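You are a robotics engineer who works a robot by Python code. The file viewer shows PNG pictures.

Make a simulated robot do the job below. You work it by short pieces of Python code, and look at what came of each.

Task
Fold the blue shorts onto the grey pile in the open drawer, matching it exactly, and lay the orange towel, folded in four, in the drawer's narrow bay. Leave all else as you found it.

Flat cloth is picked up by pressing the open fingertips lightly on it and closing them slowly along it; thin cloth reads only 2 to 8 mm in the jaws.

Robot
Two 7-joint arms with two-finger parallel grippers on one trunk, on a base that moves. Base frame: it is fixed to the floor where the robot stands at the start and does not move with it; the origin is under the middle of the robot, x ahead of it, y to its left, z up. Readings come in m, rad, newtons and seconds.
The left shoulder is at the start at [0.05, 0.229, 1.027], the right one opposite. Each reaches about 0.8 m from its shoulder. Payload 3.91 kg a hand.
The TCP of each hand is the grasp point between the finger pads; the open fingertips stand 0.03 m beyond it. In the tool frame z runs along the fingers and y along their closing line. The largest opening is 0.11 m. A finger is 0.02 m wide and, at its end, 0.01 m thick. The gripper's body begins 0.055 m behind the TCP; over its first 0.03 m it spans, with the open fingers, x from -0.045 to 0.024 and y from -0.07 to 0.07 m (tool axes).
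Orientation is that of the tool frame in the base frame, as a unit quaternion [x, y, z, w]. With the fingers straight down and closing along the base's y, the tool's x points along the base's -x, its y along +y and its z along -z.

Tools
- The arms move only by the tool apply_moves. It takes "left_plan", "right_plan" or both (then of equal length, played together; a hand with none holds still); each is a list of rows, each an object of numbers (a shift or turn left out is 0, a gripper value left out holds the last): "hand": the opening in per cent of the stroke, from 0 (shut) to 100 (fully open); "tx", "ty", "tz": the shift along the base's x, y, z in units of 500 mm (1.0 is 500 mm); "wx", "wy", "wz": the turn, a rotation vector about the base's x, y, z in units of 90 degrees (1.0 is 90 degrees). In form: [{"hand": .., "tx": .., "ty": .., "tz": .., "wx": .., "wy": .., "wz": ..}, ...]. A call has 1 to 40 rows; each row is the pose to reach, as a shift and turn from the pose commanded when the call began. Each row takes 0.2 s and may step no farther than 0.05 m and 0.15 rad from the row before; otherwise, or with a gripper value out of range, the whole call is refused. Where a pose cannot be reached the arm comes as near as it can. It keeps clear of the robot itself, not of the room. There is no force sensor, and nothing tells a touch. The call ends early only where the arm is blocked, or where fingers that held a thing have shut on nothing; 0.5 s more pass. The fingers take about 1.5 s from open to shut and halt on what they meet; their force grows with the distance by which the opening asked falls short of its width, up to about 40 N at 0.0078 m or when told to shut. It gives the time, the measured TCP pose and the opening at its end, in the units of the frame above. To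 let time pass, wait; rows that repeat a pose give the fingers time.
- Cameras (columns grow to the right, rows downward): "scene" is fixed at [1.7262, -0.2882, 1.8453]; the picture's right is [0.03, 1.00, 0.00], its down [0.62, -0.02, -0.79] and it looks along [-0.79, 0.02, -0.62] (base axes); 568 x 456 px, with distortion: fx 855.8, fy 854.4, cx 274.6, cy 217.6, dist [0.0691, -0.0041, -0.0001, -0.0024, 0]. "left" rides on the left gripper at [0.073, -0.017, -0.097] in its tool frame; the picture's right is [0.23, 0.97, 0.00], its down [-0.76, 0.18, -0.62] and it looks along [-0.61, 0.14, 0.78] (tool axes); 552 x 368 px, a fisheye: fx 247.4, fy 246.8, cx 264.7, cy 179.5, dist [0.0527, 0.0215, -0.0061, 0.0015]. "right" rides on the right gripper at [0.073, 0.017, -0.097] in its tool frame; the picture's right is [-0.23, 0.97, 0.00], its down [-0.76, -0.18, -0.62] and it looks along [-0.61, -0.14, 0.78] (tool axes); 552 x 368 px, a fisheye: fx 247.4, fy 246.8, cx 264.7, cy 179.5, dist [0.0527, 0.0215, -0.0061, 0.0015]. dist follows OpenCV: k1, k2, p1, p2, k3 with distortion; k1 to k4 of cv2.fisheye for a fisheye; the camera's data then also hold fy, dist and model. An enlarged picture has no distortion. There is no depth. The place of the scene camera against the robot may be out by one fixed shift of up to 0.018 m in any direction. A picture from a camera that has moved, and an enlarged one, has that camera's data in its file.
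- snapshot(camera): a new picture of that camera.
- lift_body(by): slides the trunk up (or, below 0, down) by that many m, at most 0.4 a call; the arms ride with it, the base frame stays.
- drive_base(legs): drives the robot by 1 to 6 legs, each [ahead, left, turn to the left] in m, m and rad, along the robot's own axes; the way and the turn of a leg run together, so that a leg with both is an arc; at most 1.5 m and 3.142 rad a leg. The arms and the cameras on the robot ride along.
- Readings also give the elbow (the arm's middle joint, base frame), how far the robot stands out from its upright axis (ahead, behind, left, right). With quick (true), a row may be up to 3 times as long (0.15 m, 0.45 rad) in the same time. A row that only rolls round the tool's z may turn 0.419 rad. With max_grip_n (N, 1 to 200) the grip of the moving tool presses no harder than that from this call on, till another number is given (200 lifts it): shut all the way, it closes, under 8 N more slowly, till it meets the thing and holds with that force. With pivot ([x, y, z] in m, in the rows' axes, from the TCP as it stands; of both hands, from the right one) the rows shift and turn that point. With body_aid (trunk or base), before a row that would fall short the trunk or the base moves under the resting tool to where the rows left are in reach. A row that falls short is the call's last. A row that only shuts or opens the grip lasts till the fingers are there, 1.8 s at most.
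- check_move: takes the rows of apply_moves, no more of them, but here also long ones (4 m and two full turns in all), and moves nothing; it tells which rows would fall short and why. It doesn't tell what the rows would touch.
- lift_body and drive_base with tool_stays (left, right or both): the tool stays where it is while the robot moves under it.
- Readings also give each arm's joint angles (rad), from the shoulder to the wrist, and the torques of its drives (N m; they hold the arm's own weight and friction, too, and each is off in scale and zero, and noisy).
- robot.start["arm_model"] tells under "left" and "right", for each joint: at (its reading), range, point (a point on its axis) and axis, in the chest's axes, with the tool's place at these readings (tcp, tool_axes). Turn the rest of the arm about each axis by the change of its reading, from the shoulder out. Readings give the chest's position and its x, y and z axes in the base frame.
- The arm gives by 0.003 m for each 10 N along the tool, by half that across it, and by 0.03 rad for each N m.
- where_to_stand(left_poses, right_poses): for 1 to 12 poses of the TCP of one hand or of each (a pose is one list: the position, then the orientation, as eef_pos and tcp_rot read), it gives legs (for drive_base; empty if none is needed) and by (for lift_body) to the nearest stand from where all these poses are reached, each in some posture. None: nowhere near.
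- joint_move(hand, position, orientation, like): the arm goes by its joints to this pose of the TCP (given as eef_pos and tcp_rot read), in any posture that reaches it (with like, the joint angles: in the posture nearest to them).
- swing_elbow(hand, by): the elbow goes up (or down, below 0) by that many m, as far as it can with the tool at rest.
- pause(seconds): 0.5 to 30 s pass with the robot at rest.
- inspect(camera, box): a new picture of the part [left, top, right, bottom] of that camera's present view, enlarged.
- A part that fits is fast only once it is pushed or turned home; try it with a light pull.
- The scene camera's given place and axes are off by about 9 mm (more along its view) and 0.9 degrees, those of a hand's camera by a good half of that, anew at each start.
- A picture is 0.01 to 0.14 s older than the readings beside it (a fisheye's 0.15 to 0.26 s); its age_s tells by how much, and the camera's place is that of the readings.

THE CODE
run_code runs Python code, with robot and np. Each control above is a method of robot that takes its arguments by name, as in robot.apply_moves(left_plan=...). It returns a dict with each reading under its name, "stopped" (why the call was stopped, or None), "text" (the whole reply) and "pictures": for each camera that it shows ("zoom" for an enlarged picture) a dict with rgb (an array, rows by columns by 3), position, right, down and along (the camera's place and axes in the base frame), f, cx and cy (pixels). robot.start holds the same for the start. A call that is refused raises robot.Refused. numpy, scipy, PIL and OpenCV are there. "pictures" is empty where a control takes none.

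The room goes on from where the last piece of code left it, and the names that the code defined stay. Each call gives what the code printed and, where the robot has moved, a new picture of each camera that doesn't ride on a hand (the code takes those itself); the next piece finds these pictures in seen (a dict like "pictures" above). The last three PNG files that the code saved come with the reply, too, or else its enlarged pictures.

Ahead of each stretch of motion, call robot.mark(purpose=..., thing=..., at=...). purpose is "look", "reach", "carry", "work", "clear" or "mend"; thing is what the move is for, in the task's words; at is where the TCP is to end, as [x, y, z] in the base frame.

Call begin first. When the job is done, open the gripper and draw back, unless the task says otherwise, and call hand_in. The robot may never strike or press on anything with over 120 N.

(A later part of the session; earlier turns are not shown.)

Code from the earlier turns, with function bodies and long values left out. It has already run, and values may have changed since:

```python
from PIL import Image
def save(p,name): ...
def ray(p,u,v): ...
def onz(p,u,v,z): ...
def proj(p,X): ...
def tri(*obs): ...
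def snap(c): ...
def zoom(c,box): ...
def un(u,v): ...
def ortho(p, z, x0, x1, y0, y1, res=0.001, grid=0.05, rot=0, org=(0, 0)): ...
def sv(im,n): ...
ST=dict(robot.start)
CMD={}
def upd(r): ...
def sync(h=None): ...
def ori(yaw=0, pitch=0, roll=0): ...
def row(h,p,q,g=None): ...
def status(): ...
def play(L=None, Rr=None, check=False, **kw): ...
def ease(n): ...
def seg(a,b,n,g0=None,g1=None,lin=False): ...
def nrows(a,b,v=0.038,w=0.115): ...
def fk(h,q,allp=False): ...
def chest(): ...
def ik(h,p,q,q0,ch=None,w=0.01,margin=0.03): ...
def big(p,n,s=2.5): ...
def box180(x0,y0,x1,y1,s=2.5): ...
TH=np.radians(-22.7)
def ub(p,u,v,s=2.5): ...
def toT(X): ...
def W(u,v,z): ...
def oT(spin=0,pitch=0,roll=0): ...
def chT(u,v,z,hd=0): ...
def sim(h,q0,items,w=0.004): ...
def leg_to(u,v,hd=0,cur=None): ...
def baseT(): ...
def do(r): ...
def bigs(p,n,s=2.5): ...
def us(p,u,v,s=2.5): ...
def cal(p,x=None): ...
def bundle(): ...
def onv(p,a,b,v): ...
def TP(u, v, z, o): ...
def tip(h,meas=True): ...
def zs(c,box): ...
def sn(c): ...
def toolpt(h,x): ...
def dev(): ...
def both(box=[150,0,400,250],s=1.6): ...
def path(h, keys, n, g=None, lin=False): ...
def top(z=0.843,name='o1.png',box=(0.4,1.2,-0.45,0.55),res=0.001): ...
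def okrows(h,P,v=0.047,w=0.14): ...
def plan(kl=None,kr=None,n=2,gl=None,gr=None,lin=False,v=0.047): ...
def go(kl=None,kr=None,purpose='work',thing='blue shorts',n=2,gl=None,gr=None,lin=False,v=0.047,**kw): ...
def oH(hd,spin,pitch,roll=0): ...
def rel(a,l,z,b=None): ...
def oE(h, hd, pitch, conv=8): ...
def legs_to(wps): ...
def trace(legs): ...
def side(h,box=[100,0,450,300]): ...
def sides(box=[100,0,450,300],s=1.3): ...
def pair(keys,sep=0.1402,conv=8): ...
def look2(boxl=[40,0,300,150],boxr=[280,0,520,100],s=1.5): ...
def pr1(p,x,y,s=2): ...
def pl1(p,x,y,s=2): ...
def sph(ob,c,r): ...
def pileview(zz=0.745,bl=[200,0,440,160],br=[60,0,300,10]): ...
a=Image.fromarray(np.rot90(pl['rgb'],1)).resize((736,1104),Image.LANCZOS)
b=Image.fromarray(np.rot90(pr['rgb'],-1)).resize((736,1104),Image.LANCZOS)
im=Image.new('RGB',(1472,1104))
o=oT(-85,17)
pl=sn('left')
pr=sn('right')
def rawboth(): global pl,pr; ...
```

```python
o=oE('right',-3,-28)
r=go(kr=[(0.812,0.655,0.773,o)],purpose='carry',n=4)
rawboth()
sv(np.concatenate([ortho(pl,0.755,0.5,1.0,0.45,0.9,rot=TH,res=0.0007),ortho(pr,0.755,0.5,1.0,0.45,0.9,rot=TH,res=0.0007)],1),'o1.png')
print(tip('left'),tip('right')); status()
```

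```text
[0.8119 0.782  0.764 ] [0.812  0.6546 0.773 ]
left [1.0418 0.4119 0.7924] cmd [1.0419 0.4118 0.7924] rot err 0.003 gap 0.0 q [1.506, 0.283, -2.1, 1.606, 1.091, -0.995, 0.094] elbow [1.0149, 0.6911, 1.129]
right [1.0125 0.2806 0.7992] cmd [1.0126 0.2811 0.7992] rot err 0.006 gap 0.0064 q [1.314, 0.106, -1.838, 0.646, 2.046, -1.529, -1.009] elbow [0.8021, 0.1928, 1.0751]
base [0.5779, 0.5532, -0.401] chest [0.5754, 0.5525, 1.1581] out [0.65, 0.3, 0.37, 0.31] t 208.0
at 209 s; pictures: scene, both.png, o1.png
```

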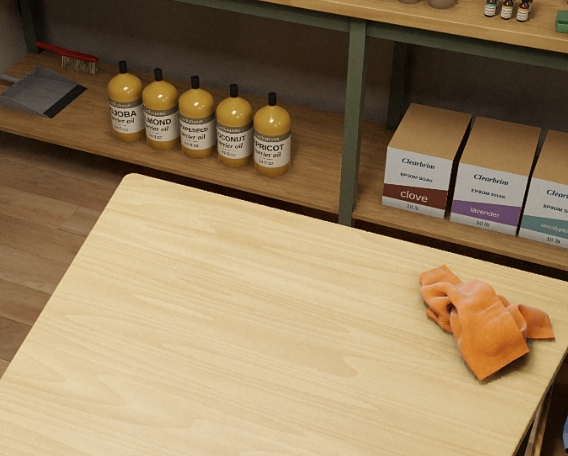

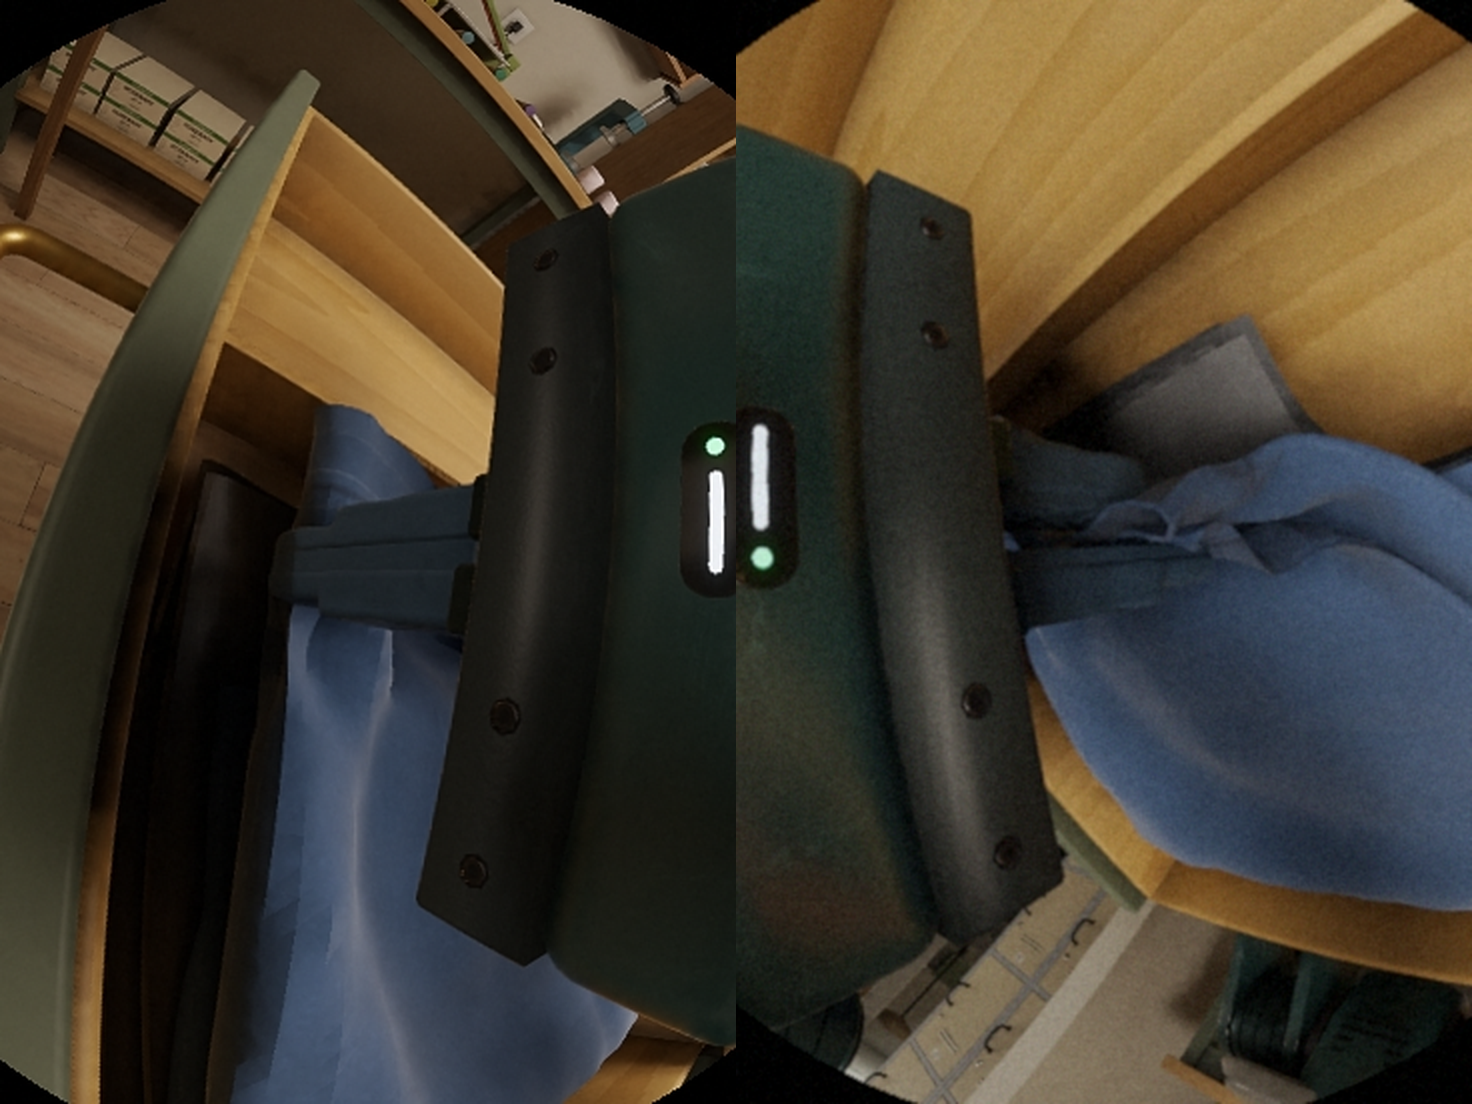

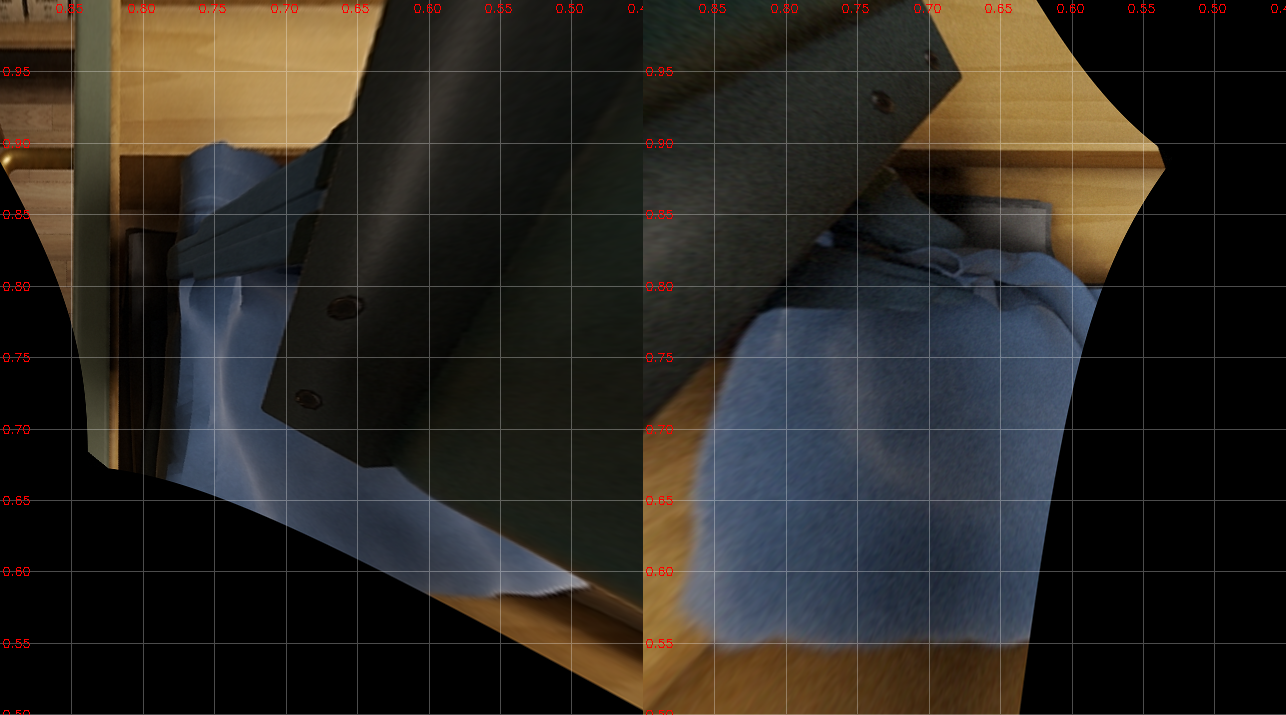

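```python
o=oE('right',-3,-28)
robot.mark(purpose='clear',thing='blue shorts',at=[float(x) for x in TP(0.87,0.63,0.86,o)[0]])
p,q=CMD['right']
r=play(None,[(p,q,15),(p,q,30)])
r=go(kr=[(0.838,0.655,0.778,o),(0.862,0.652,0.80,o),(0.868,0.63,0.86,oE('right',-3,-20))],purpose='clear',n=8,gr=30)
rawboth()
sv(np.concatenate([ortho(pl,0.755,0.5,1.0,0.45,0.9,rot=TH,res=0.0007),ortho(pr,0.755,0.5,1.0,0.45,0.9,rot=TH,res=0.0007)],1),'o1.png')
print(tip('left'),tip('right')); status()
```

```text
Traceback (most recent call last):
  File "code87", line 5, in <module>
    r=go(kr=[(0.838,0.655,0.778,o),(0.862,0.652,0.80,o),(0.868,0.63,0.86,oE('right',-3,-20))],purpose='clear',n=8,gr=30)
  File "code41", line 8, in go
    if 'every row' not in t: raise Exception(t)
                             ^^^^^^^^^^^^^^^^^^
Exception: right hand would fall short: row 3, 4, 5, 6 (row 3: the arm is stretched; short by 0.003 m and 0.0 rad; another posture of the arm reaches the last pose; with body_aid the robot looks for a place from which the rows are in reach)
at 211 s; pictures: scene
```

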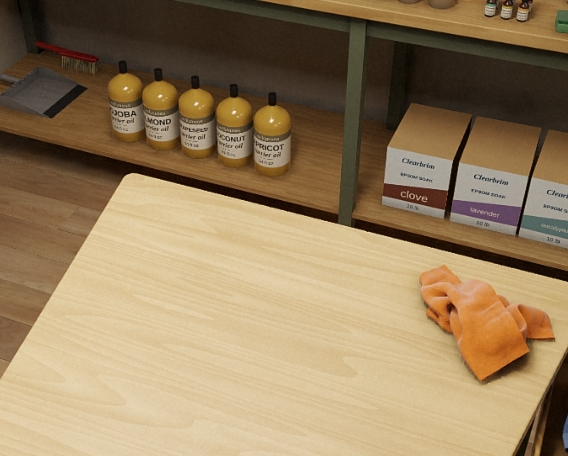

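```python
r=go(kr=[(0.840,0.655,0.777,oE('right',-3,-21)),(0.866,0.652,0.795,oE('right',-3,-15)),(0.868,0.63,0.86,oE('right',-3,-15))],purpose='clear',n=8,gr=30)
rawboth()
sv(np.concatenate([ortho(pl,0.755,0.5,1.0,0.45,0.9,rot=TH,res=0.0007),ortho(pr,0.755,0.5,1.0,0.45,0.9,rot=TH,res=0.0007)],1),'o1.png')
print(tip('left'),tip('right')); status()
```

```text
[0.8118 0.7821 0.7639] [0.8683 0.6297 0.8601]
left [1.0418 0.412  0.7923] cmd [1.0419 0.4118 0.7924] rot err 0.003 gap 0.0 q [1.506, 0.283, -2.1, 1.604, 1.091, -0.995, 0.094] elbow [1.0149, 0.6911, 1.129]
right [1.0491 0.2388 0.8888] cmd [1.049  0.2391 0.8887] rot err 0.008 gap 0.0334 q [1.534, 0.239, -1.862, 0.866, 2.012, -1.445, -0.939] elbow [0.792, 0.153, 1.1418]
base [0.5779, 0.5532, -0.401] chest [0.5755, 0.5526, 1.1585] out [0.66, 0.3, 0.37, 0.36] t 212.7
at 213 s; pictures: scene, both.png, o1.png
```

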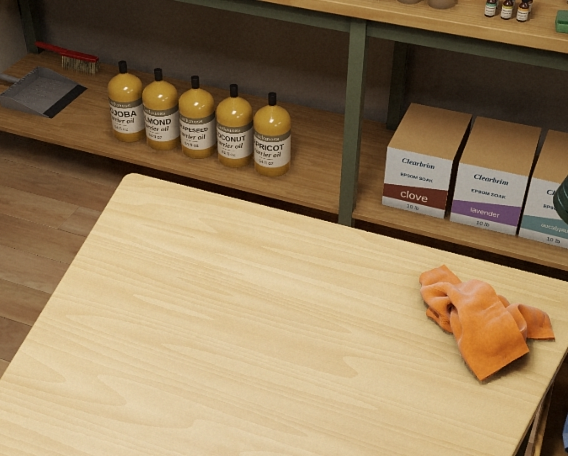

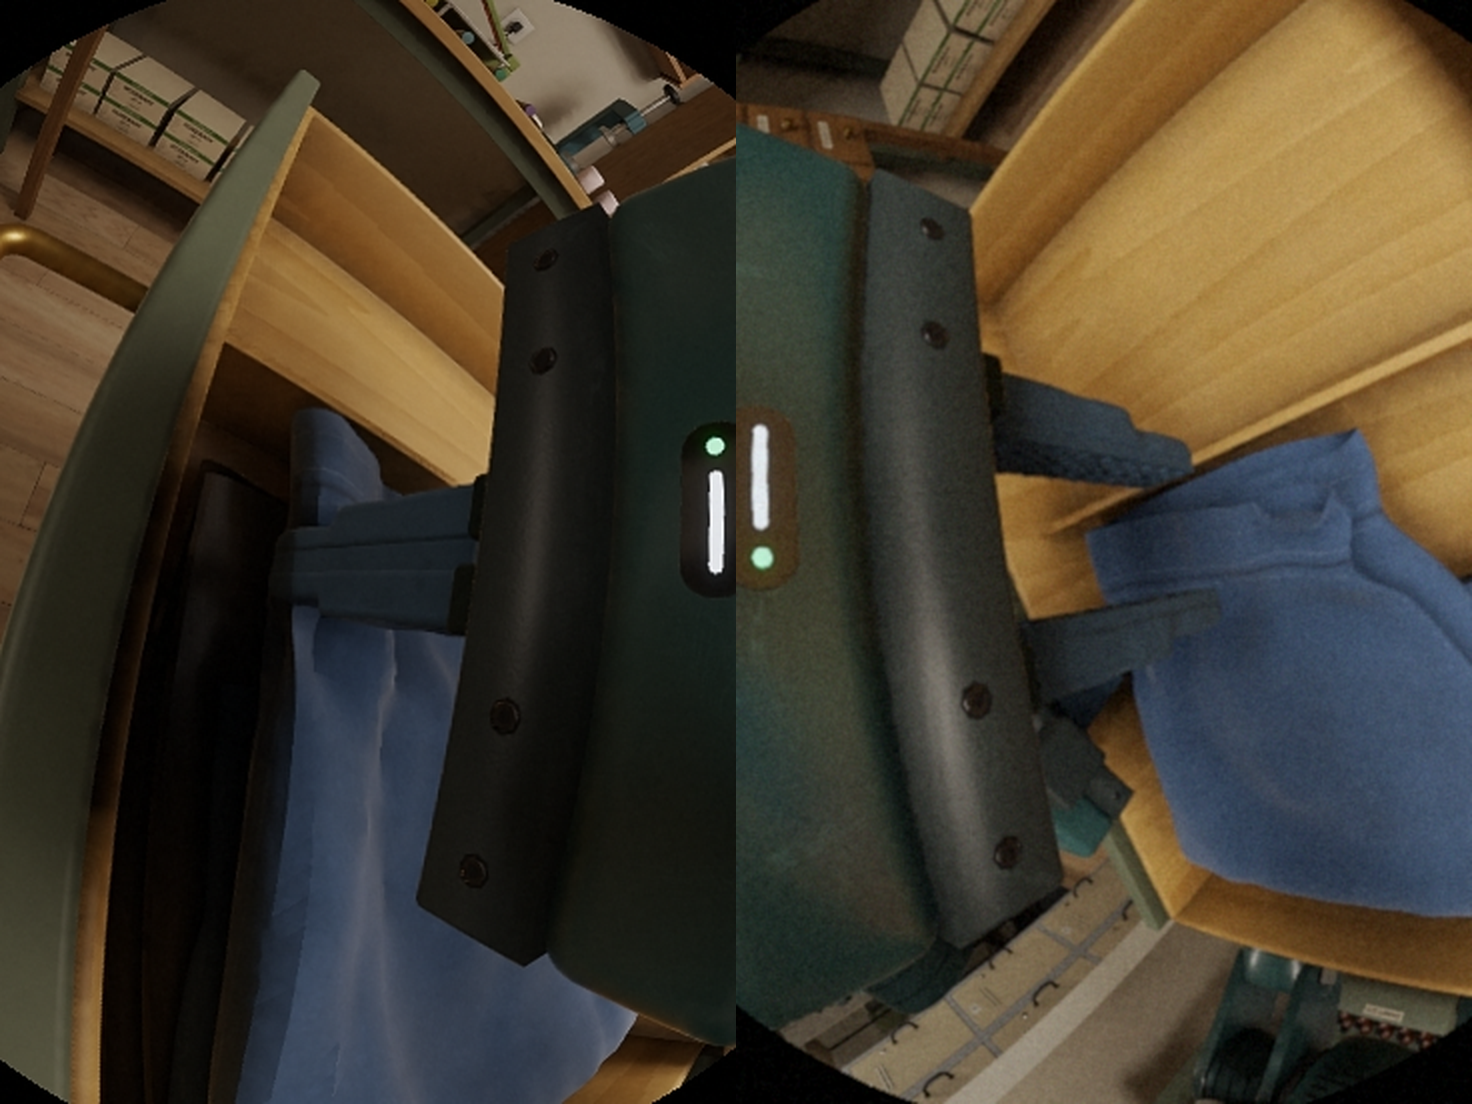

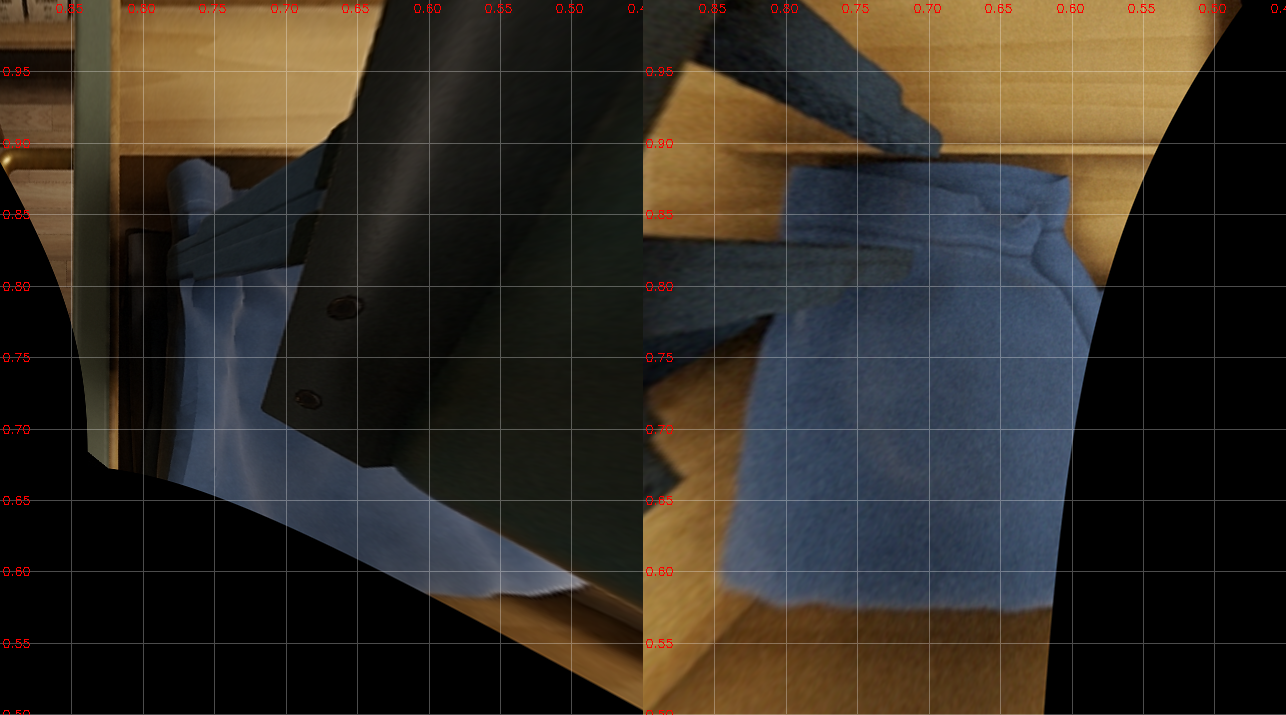

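```python
r=go(kl=[(0.80,0.782,0.83,oT(-75,15)),(0.72,0.80,0.91,oT(-35,5)),(0.66,0.79,0.94,oT(-10,0))],kr=[(0.83,0.60,0.90,oT(70,-8)),(0.74,0.55,0.93,oT(40,0)),(0.66,0.53,0.94,oT(10,0))],purpose='clear',n=8,gl=45,gr=45)
pl=sn('left'); pr=sn('right')
both([100,0,460,240],1.5)
a=zs('left',[100,0,460,240]); b=zs('right',[100,0,460,240])
sv(np.concatenate([ortho(a,0.745,0.5,1.0,0.45,0.9,rot=TH,res=0.0006),ortho(b,0.745,0.5,1.0,0.45,0.9,rot=TH,res=0.0006)],1),'o1.png')
print(toT(pl['position']),toT(pr['position'])); status()
```

```text
[0.5873 0.7834 1.0622] [0.5878 0.5349 1.0685]
left [0.9133 0.4742 0.9696] cmd [0.9137 0.4741 0.97  ] rot err 0.003 gap 0.0492 q [1.785, 0.478, -1.782, 2.103, 1.679, -1.382, 1.424] elbow [1.016, 0.751, 1.2142]
right [0.8135 0.2344 0.9703] cmd [0.8134 0.2342 0.97  ] rot err 0.005 gap 0.0494 q [2.077, 0.92, -2.133, 2.271, 1.707, -1.272, 1.066] elbow [0.6071, 0.034, 1.2461]
base [0.5779, 0.5532, -0.401] chest [0.5755, 0.5525, 1.1579] out [0.39, 0.3, 0.42, 0.53] t 217.2
at 217 s; pictures: scene, both.png, o1.png
```

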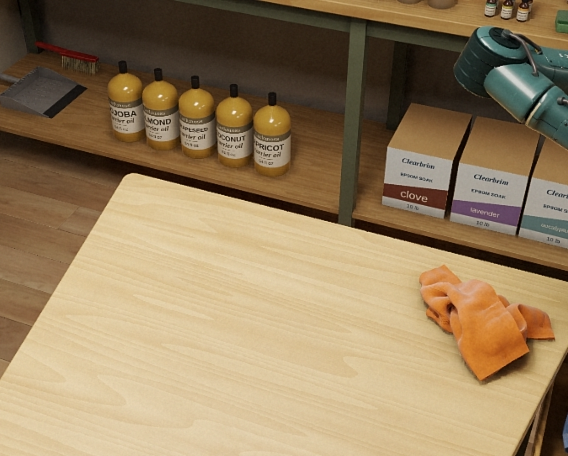

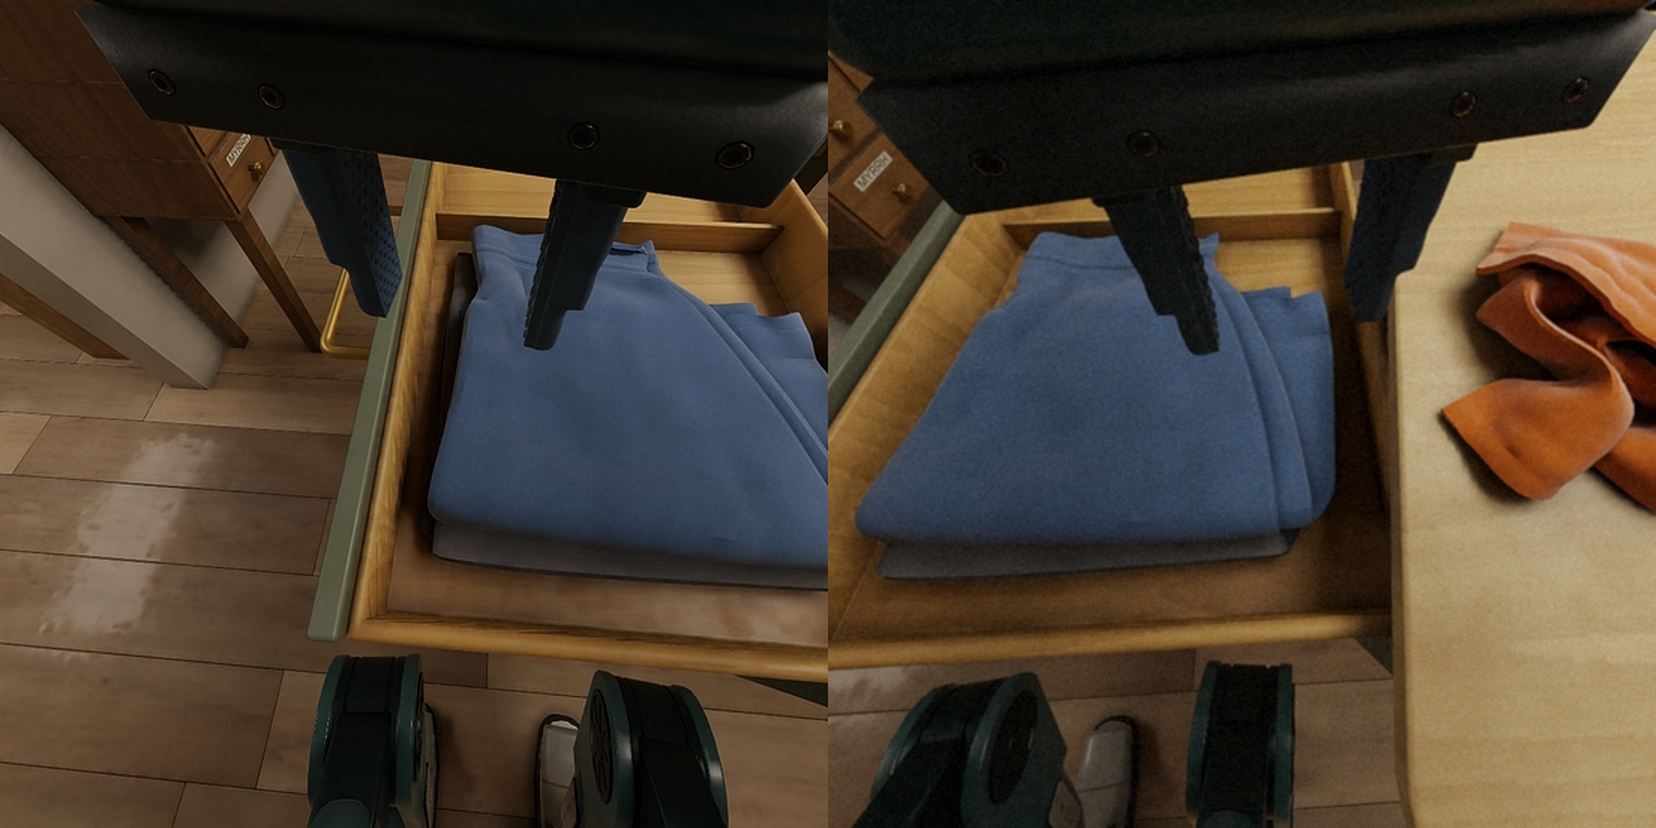

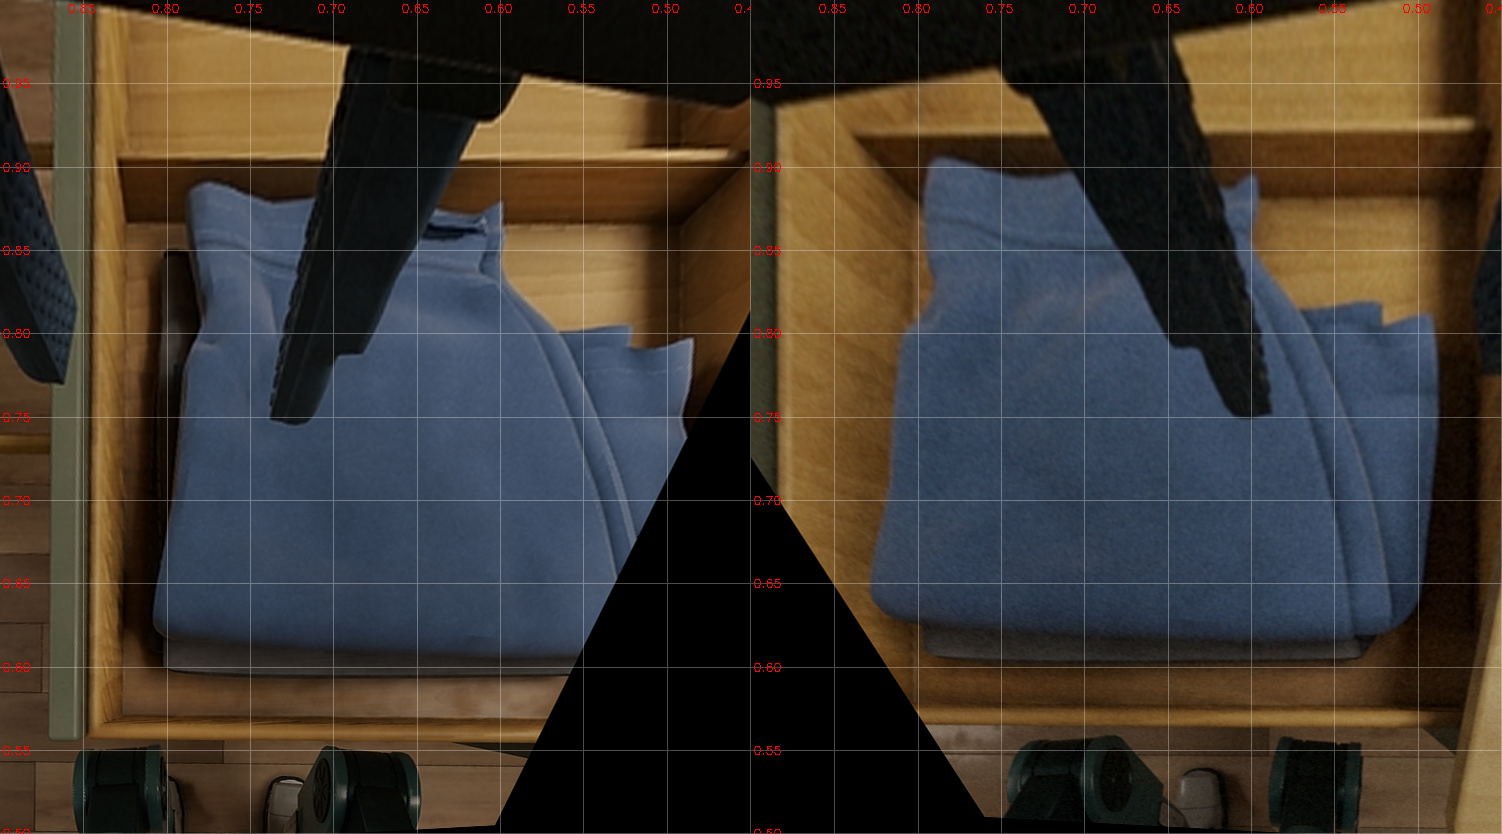

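```python
A=zs('left',[190,20,370,160]); B=zs('right',[220,20,400,160])
print(A['rgb'].shape)
def gam(x,g=0.7): return (255*(x/255.)**g).astype(np.uint8)
im=np.concatenate([gam(A['rgb'])[::-1,::-1],gam(B['rgb'])[::-1,::-1]],1)
Image.fromarray(im).resize((int(im.shape[1]*1.6),int(im.shape[0]*1.6)),Image.LANCZOS).save('both.png')
```

```text
(552, 552, 3)
at 217 s; pictures: both.png
```

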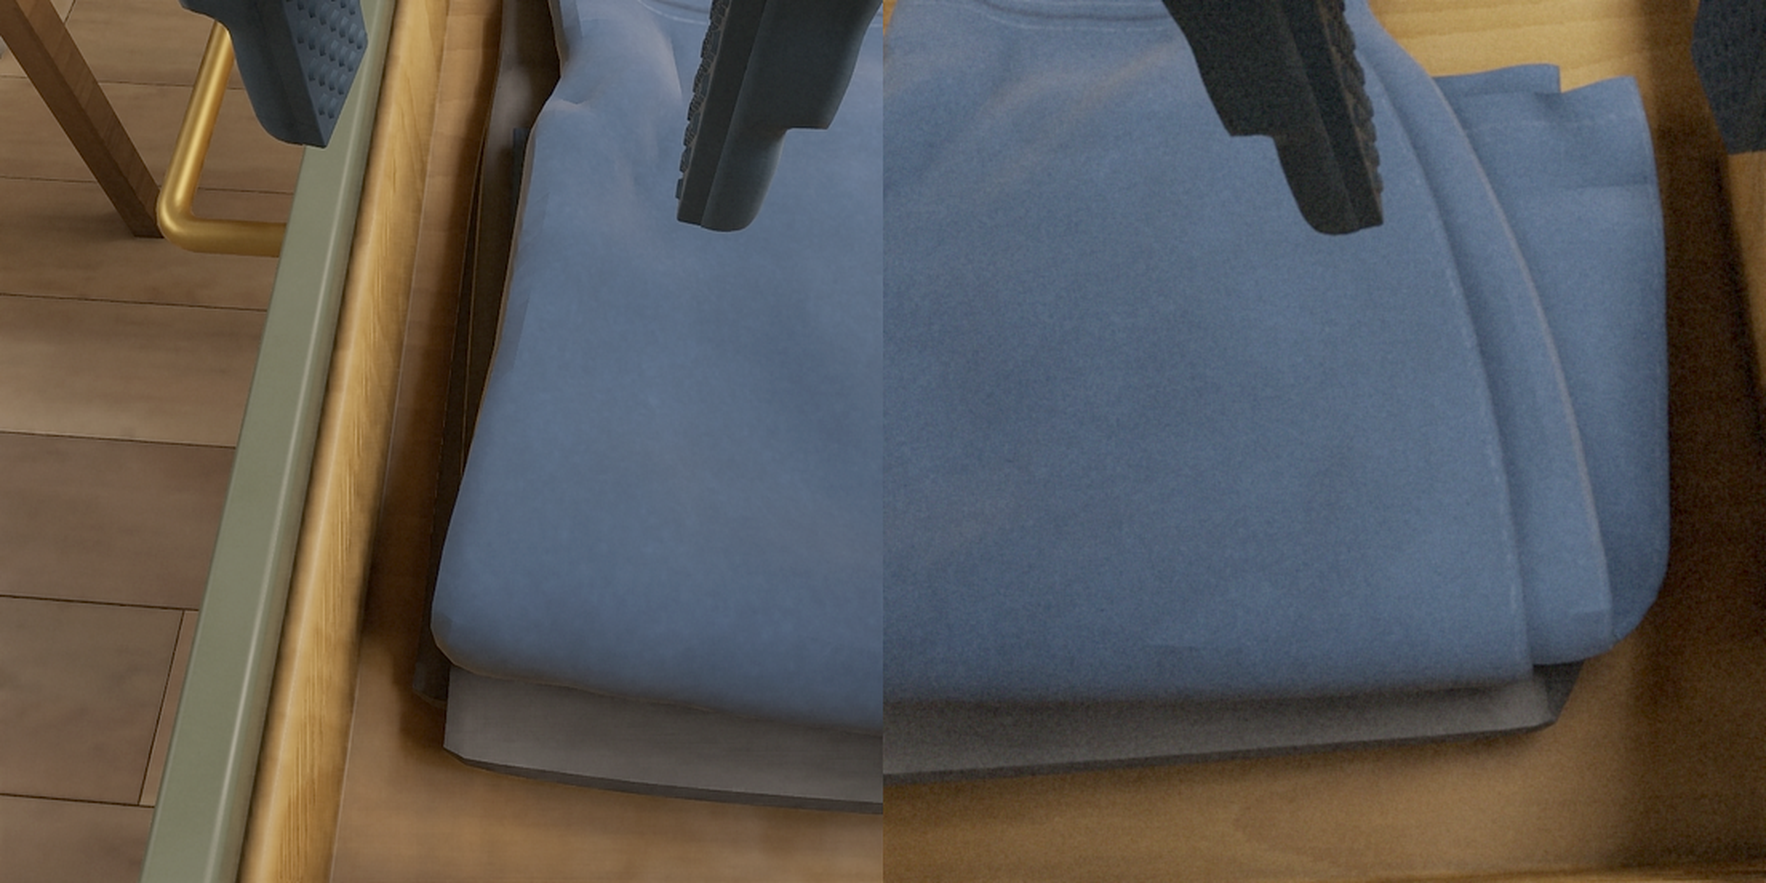

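```python
r=go(kl=[(0.70,0.755,0.83,oT(-3,0)),(0.715,0.745,0.760,oT(0,0))],kr=[(0.70,0.572,0.83,oT(3,0)),(0.715,0.585,0.760,oT(0,0))],purpose='reach',n=7,gl=55,gr=45)
dev(); both([120,0,420,240],1.5); print(tip('left'),tip('right')); print(ST['left_joint_torques'] if 'left_joint_torques' in ST else [k for k in ST])
```

```text
left tip [0.7141 0.7444 0.7601] cmd [0.715 0.745 0.76 ] dev [-0.0009 -0.0006  0.0001] gap 0.0602 tq [12.77, -0.7, 5.62, 0.57, -0.16, 0.2, -0.03]
right tip [0.7151 0.5847 0.7601] cmd [0.715 0.585 0.76 ] dev [ 0.0001 -0.0003  0.0001] gap 0.0494 tq [16.62, 0.31, 7.63, 0.91, 0.05, 0.13, -0.02]
[0.7141 0.7444 0.7601] [0.7151 0.5847 0.7601]
['stopped', 'text', 'clock', 'left_eef_pos', 'left_tcp_rot', 'left_finger_gap', 'left_joint angles', 'left_joint torques', 'left_elbow', 'right_eef_pos', 'right_tcp_rot', 'right_finger_gap', 'right_joint angles', 'right_joint torques', 'right_elbow', 'trunk travel left (down, up)', 'robot x, y, heading', 'stands out', 'chest position', 'chest axes', 'pictures', 'arm_model', "left joints allow a turn about the tool's z of", "right joints allow a turn about the tool's z of", 'stopped in leg 3']
at 219 s; pictures: scene, both.png
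```

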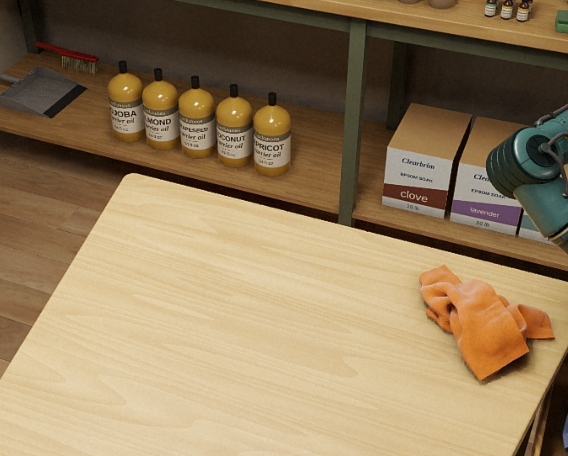

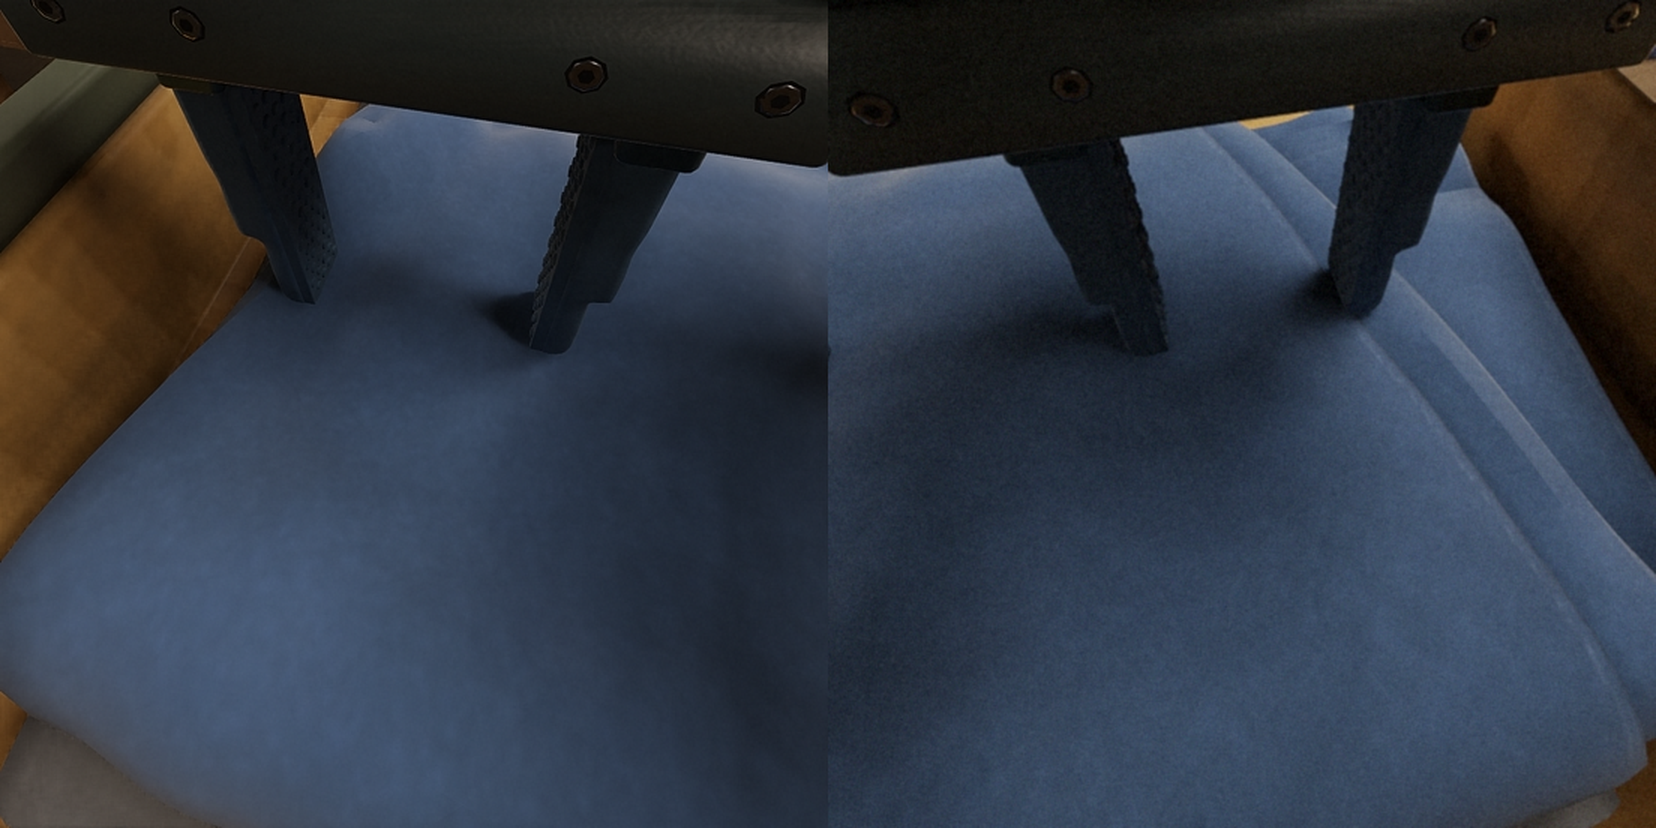

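```python
zl=zr=0.760
for k in range(5):
    dl=(tip('left')-tip('left',False))[2]; dr=(tip('right')-tip('right',False))[2]
    if dl>0.0007 and dr>0.0007: break
    st=0.008 if k==0 else 0.003
    if dl<=0.0007: zl-=st
    if dr<=0.0007: zr-=st
    r=go(kl=[(0.715,0.745,zl,oT(0,0))],kr=[(0.715,0.585,zr,oT(0,0))],purpose='work',n=1)
    dev()
both([120,0,420,240],1.5)
```

```text
left tip [0.7138 0.7444 0.7534] cmd [0.715 0.745 0.752] dev [-0.0012 -0.0006  0.0014] gap 0.0602 tq [11.41, -1.52, 4.78, -0.24, -0.07, 0.11, -0.09]
right tip [0.7152 0.5852 0.7536] cmd [0.715 0.585 0.752] dev [0.0002 0.0002 0.0016] gap 0.0494 tq [15.25, 0.24, 6.2, 0.67, -0.03, 0.08, -0.01]
at 220 s; pictures: scene, both.png
```

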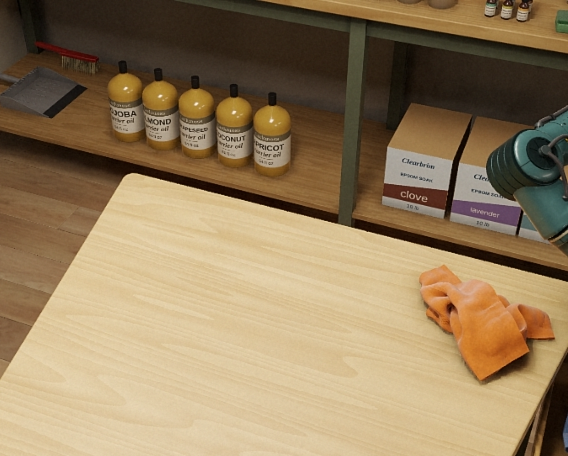

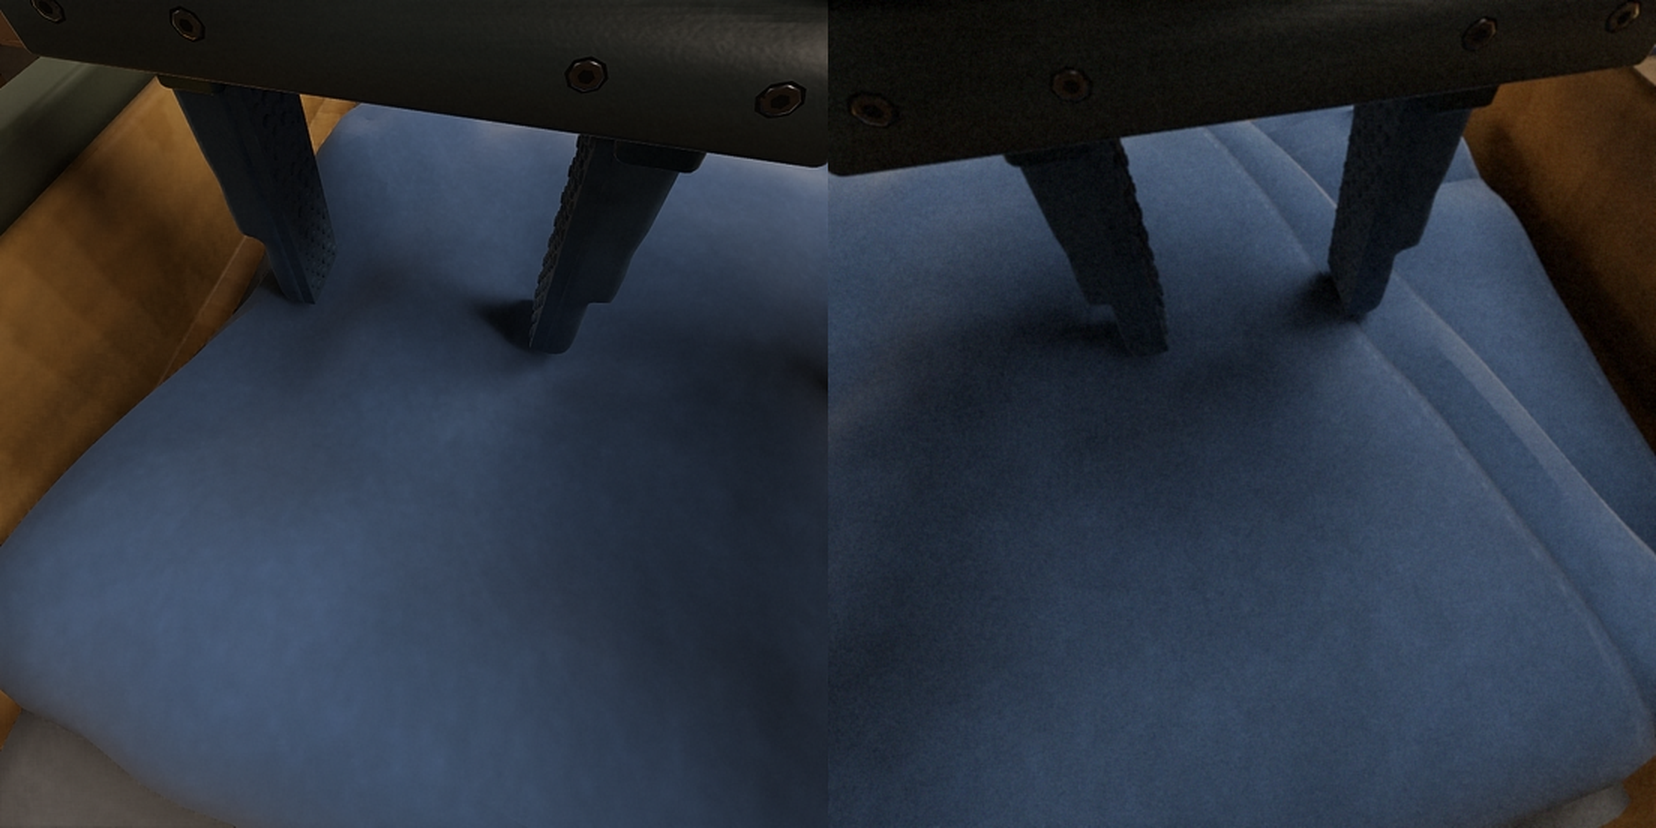

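```python
r=go(kl=[(0.696,0.755,0.752,oT(2.5,0))],kr=[(0.703,0.595,0.752,oT(2.5,0))],purpose='work',n=6)
dev(); both([120,0,420,240],1.5)
```

```text
left tip [0.6955 0.7543 0.7522] cmd [0.696 0.755 0.752] dev [-0.0005 -0.0007  0.0002] gap 0.0602 tq [11.55, -0.78, 4.98, 0.09, 0.38, -0.19, -0.12]
right tip [0.7037 0.5943 0.7529] cmd [0.703 0.595 0.752] dev [ 0.0007 -0.0007  0.0009] gap 0.0494 tq [14.17, 0.14, 6.72, 1.12, 0.16, 0.28, -0.01]
at 222 s; pictures: scene, both.png
```

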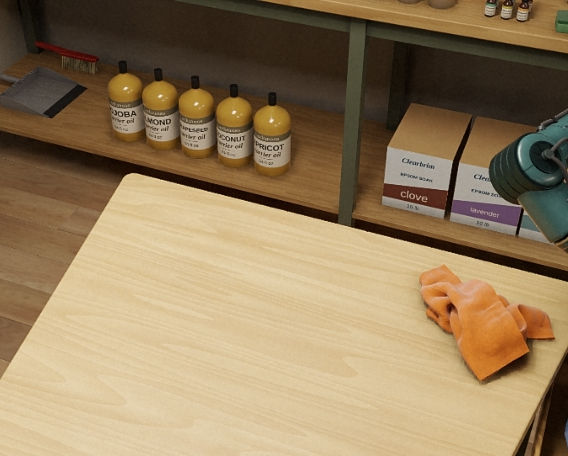

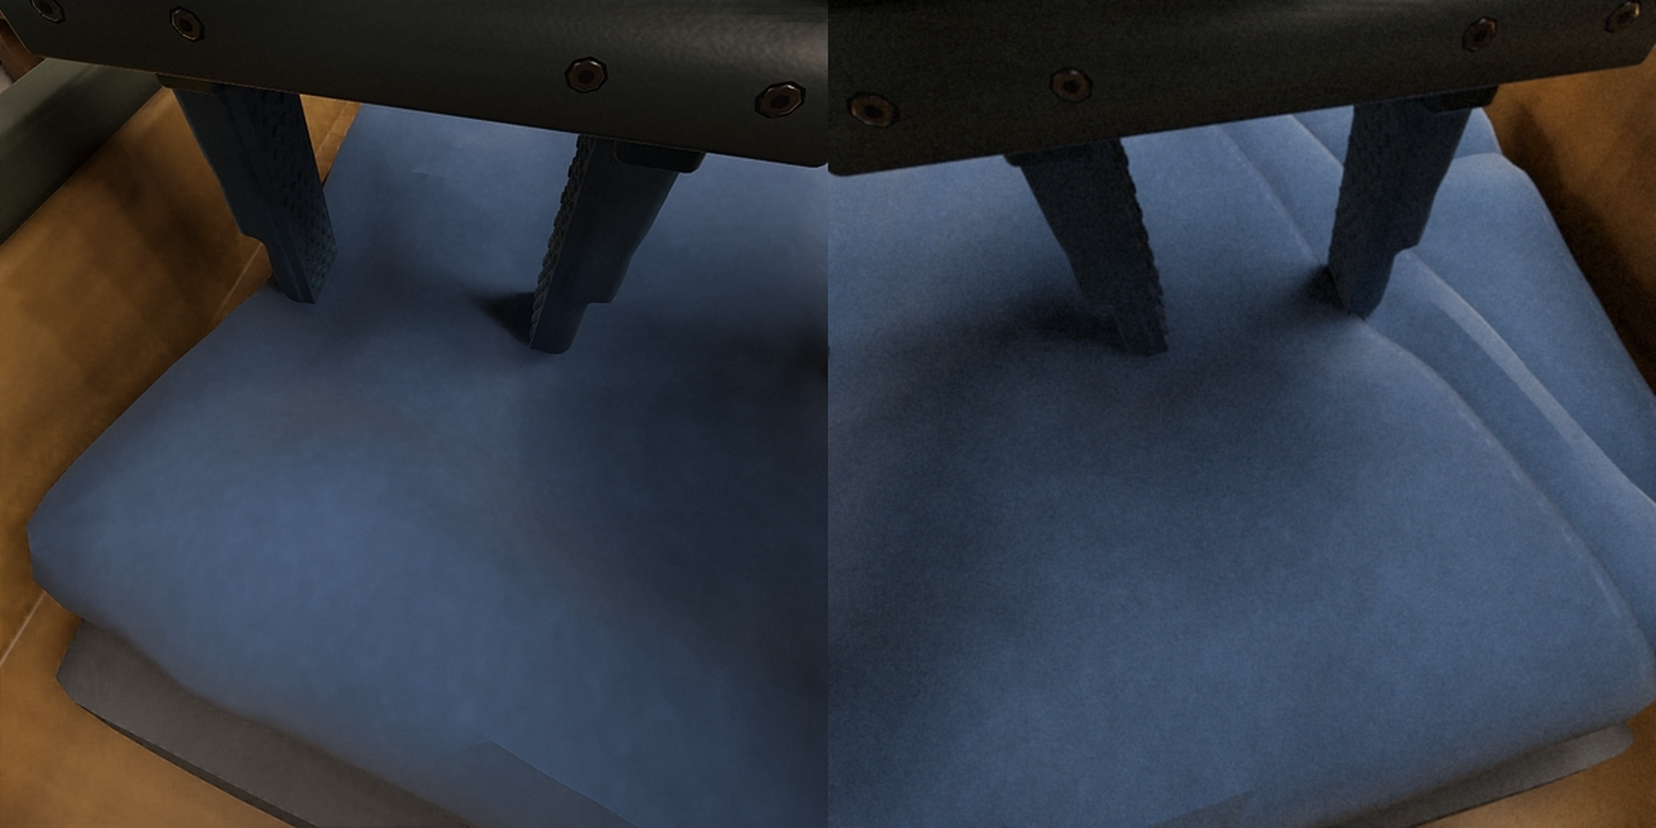

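```python
r=go(kl=[(0.696,0.757,0.80,oT(0,0)),(0.66,0.79,0.94,oT(-10,0))],kr=[(0.703,0.592,0.80,oT(2.5,0)),(0.66,0.53,0.94,oT(10,0))],purpose='clear',n=7,gl=[55,55,90],gr=[45,45,90])
both([100,0,460,240],1.5)
a2=zs('left',[130,10,430,220]); b2=zs('right',[130,10,430,220])
sv(np.concatenate([ortho(a2,0.745,0.5,1.0,0.45,0.9,rot=TH,res=0.0006),ortho(b2,0.745,0.5,1.0,0.45,0.9,rot=TH,res=0.0006)],1),'o1.png')
```

```text
at 227 s; pictures: scene, both.png, o1.png
```

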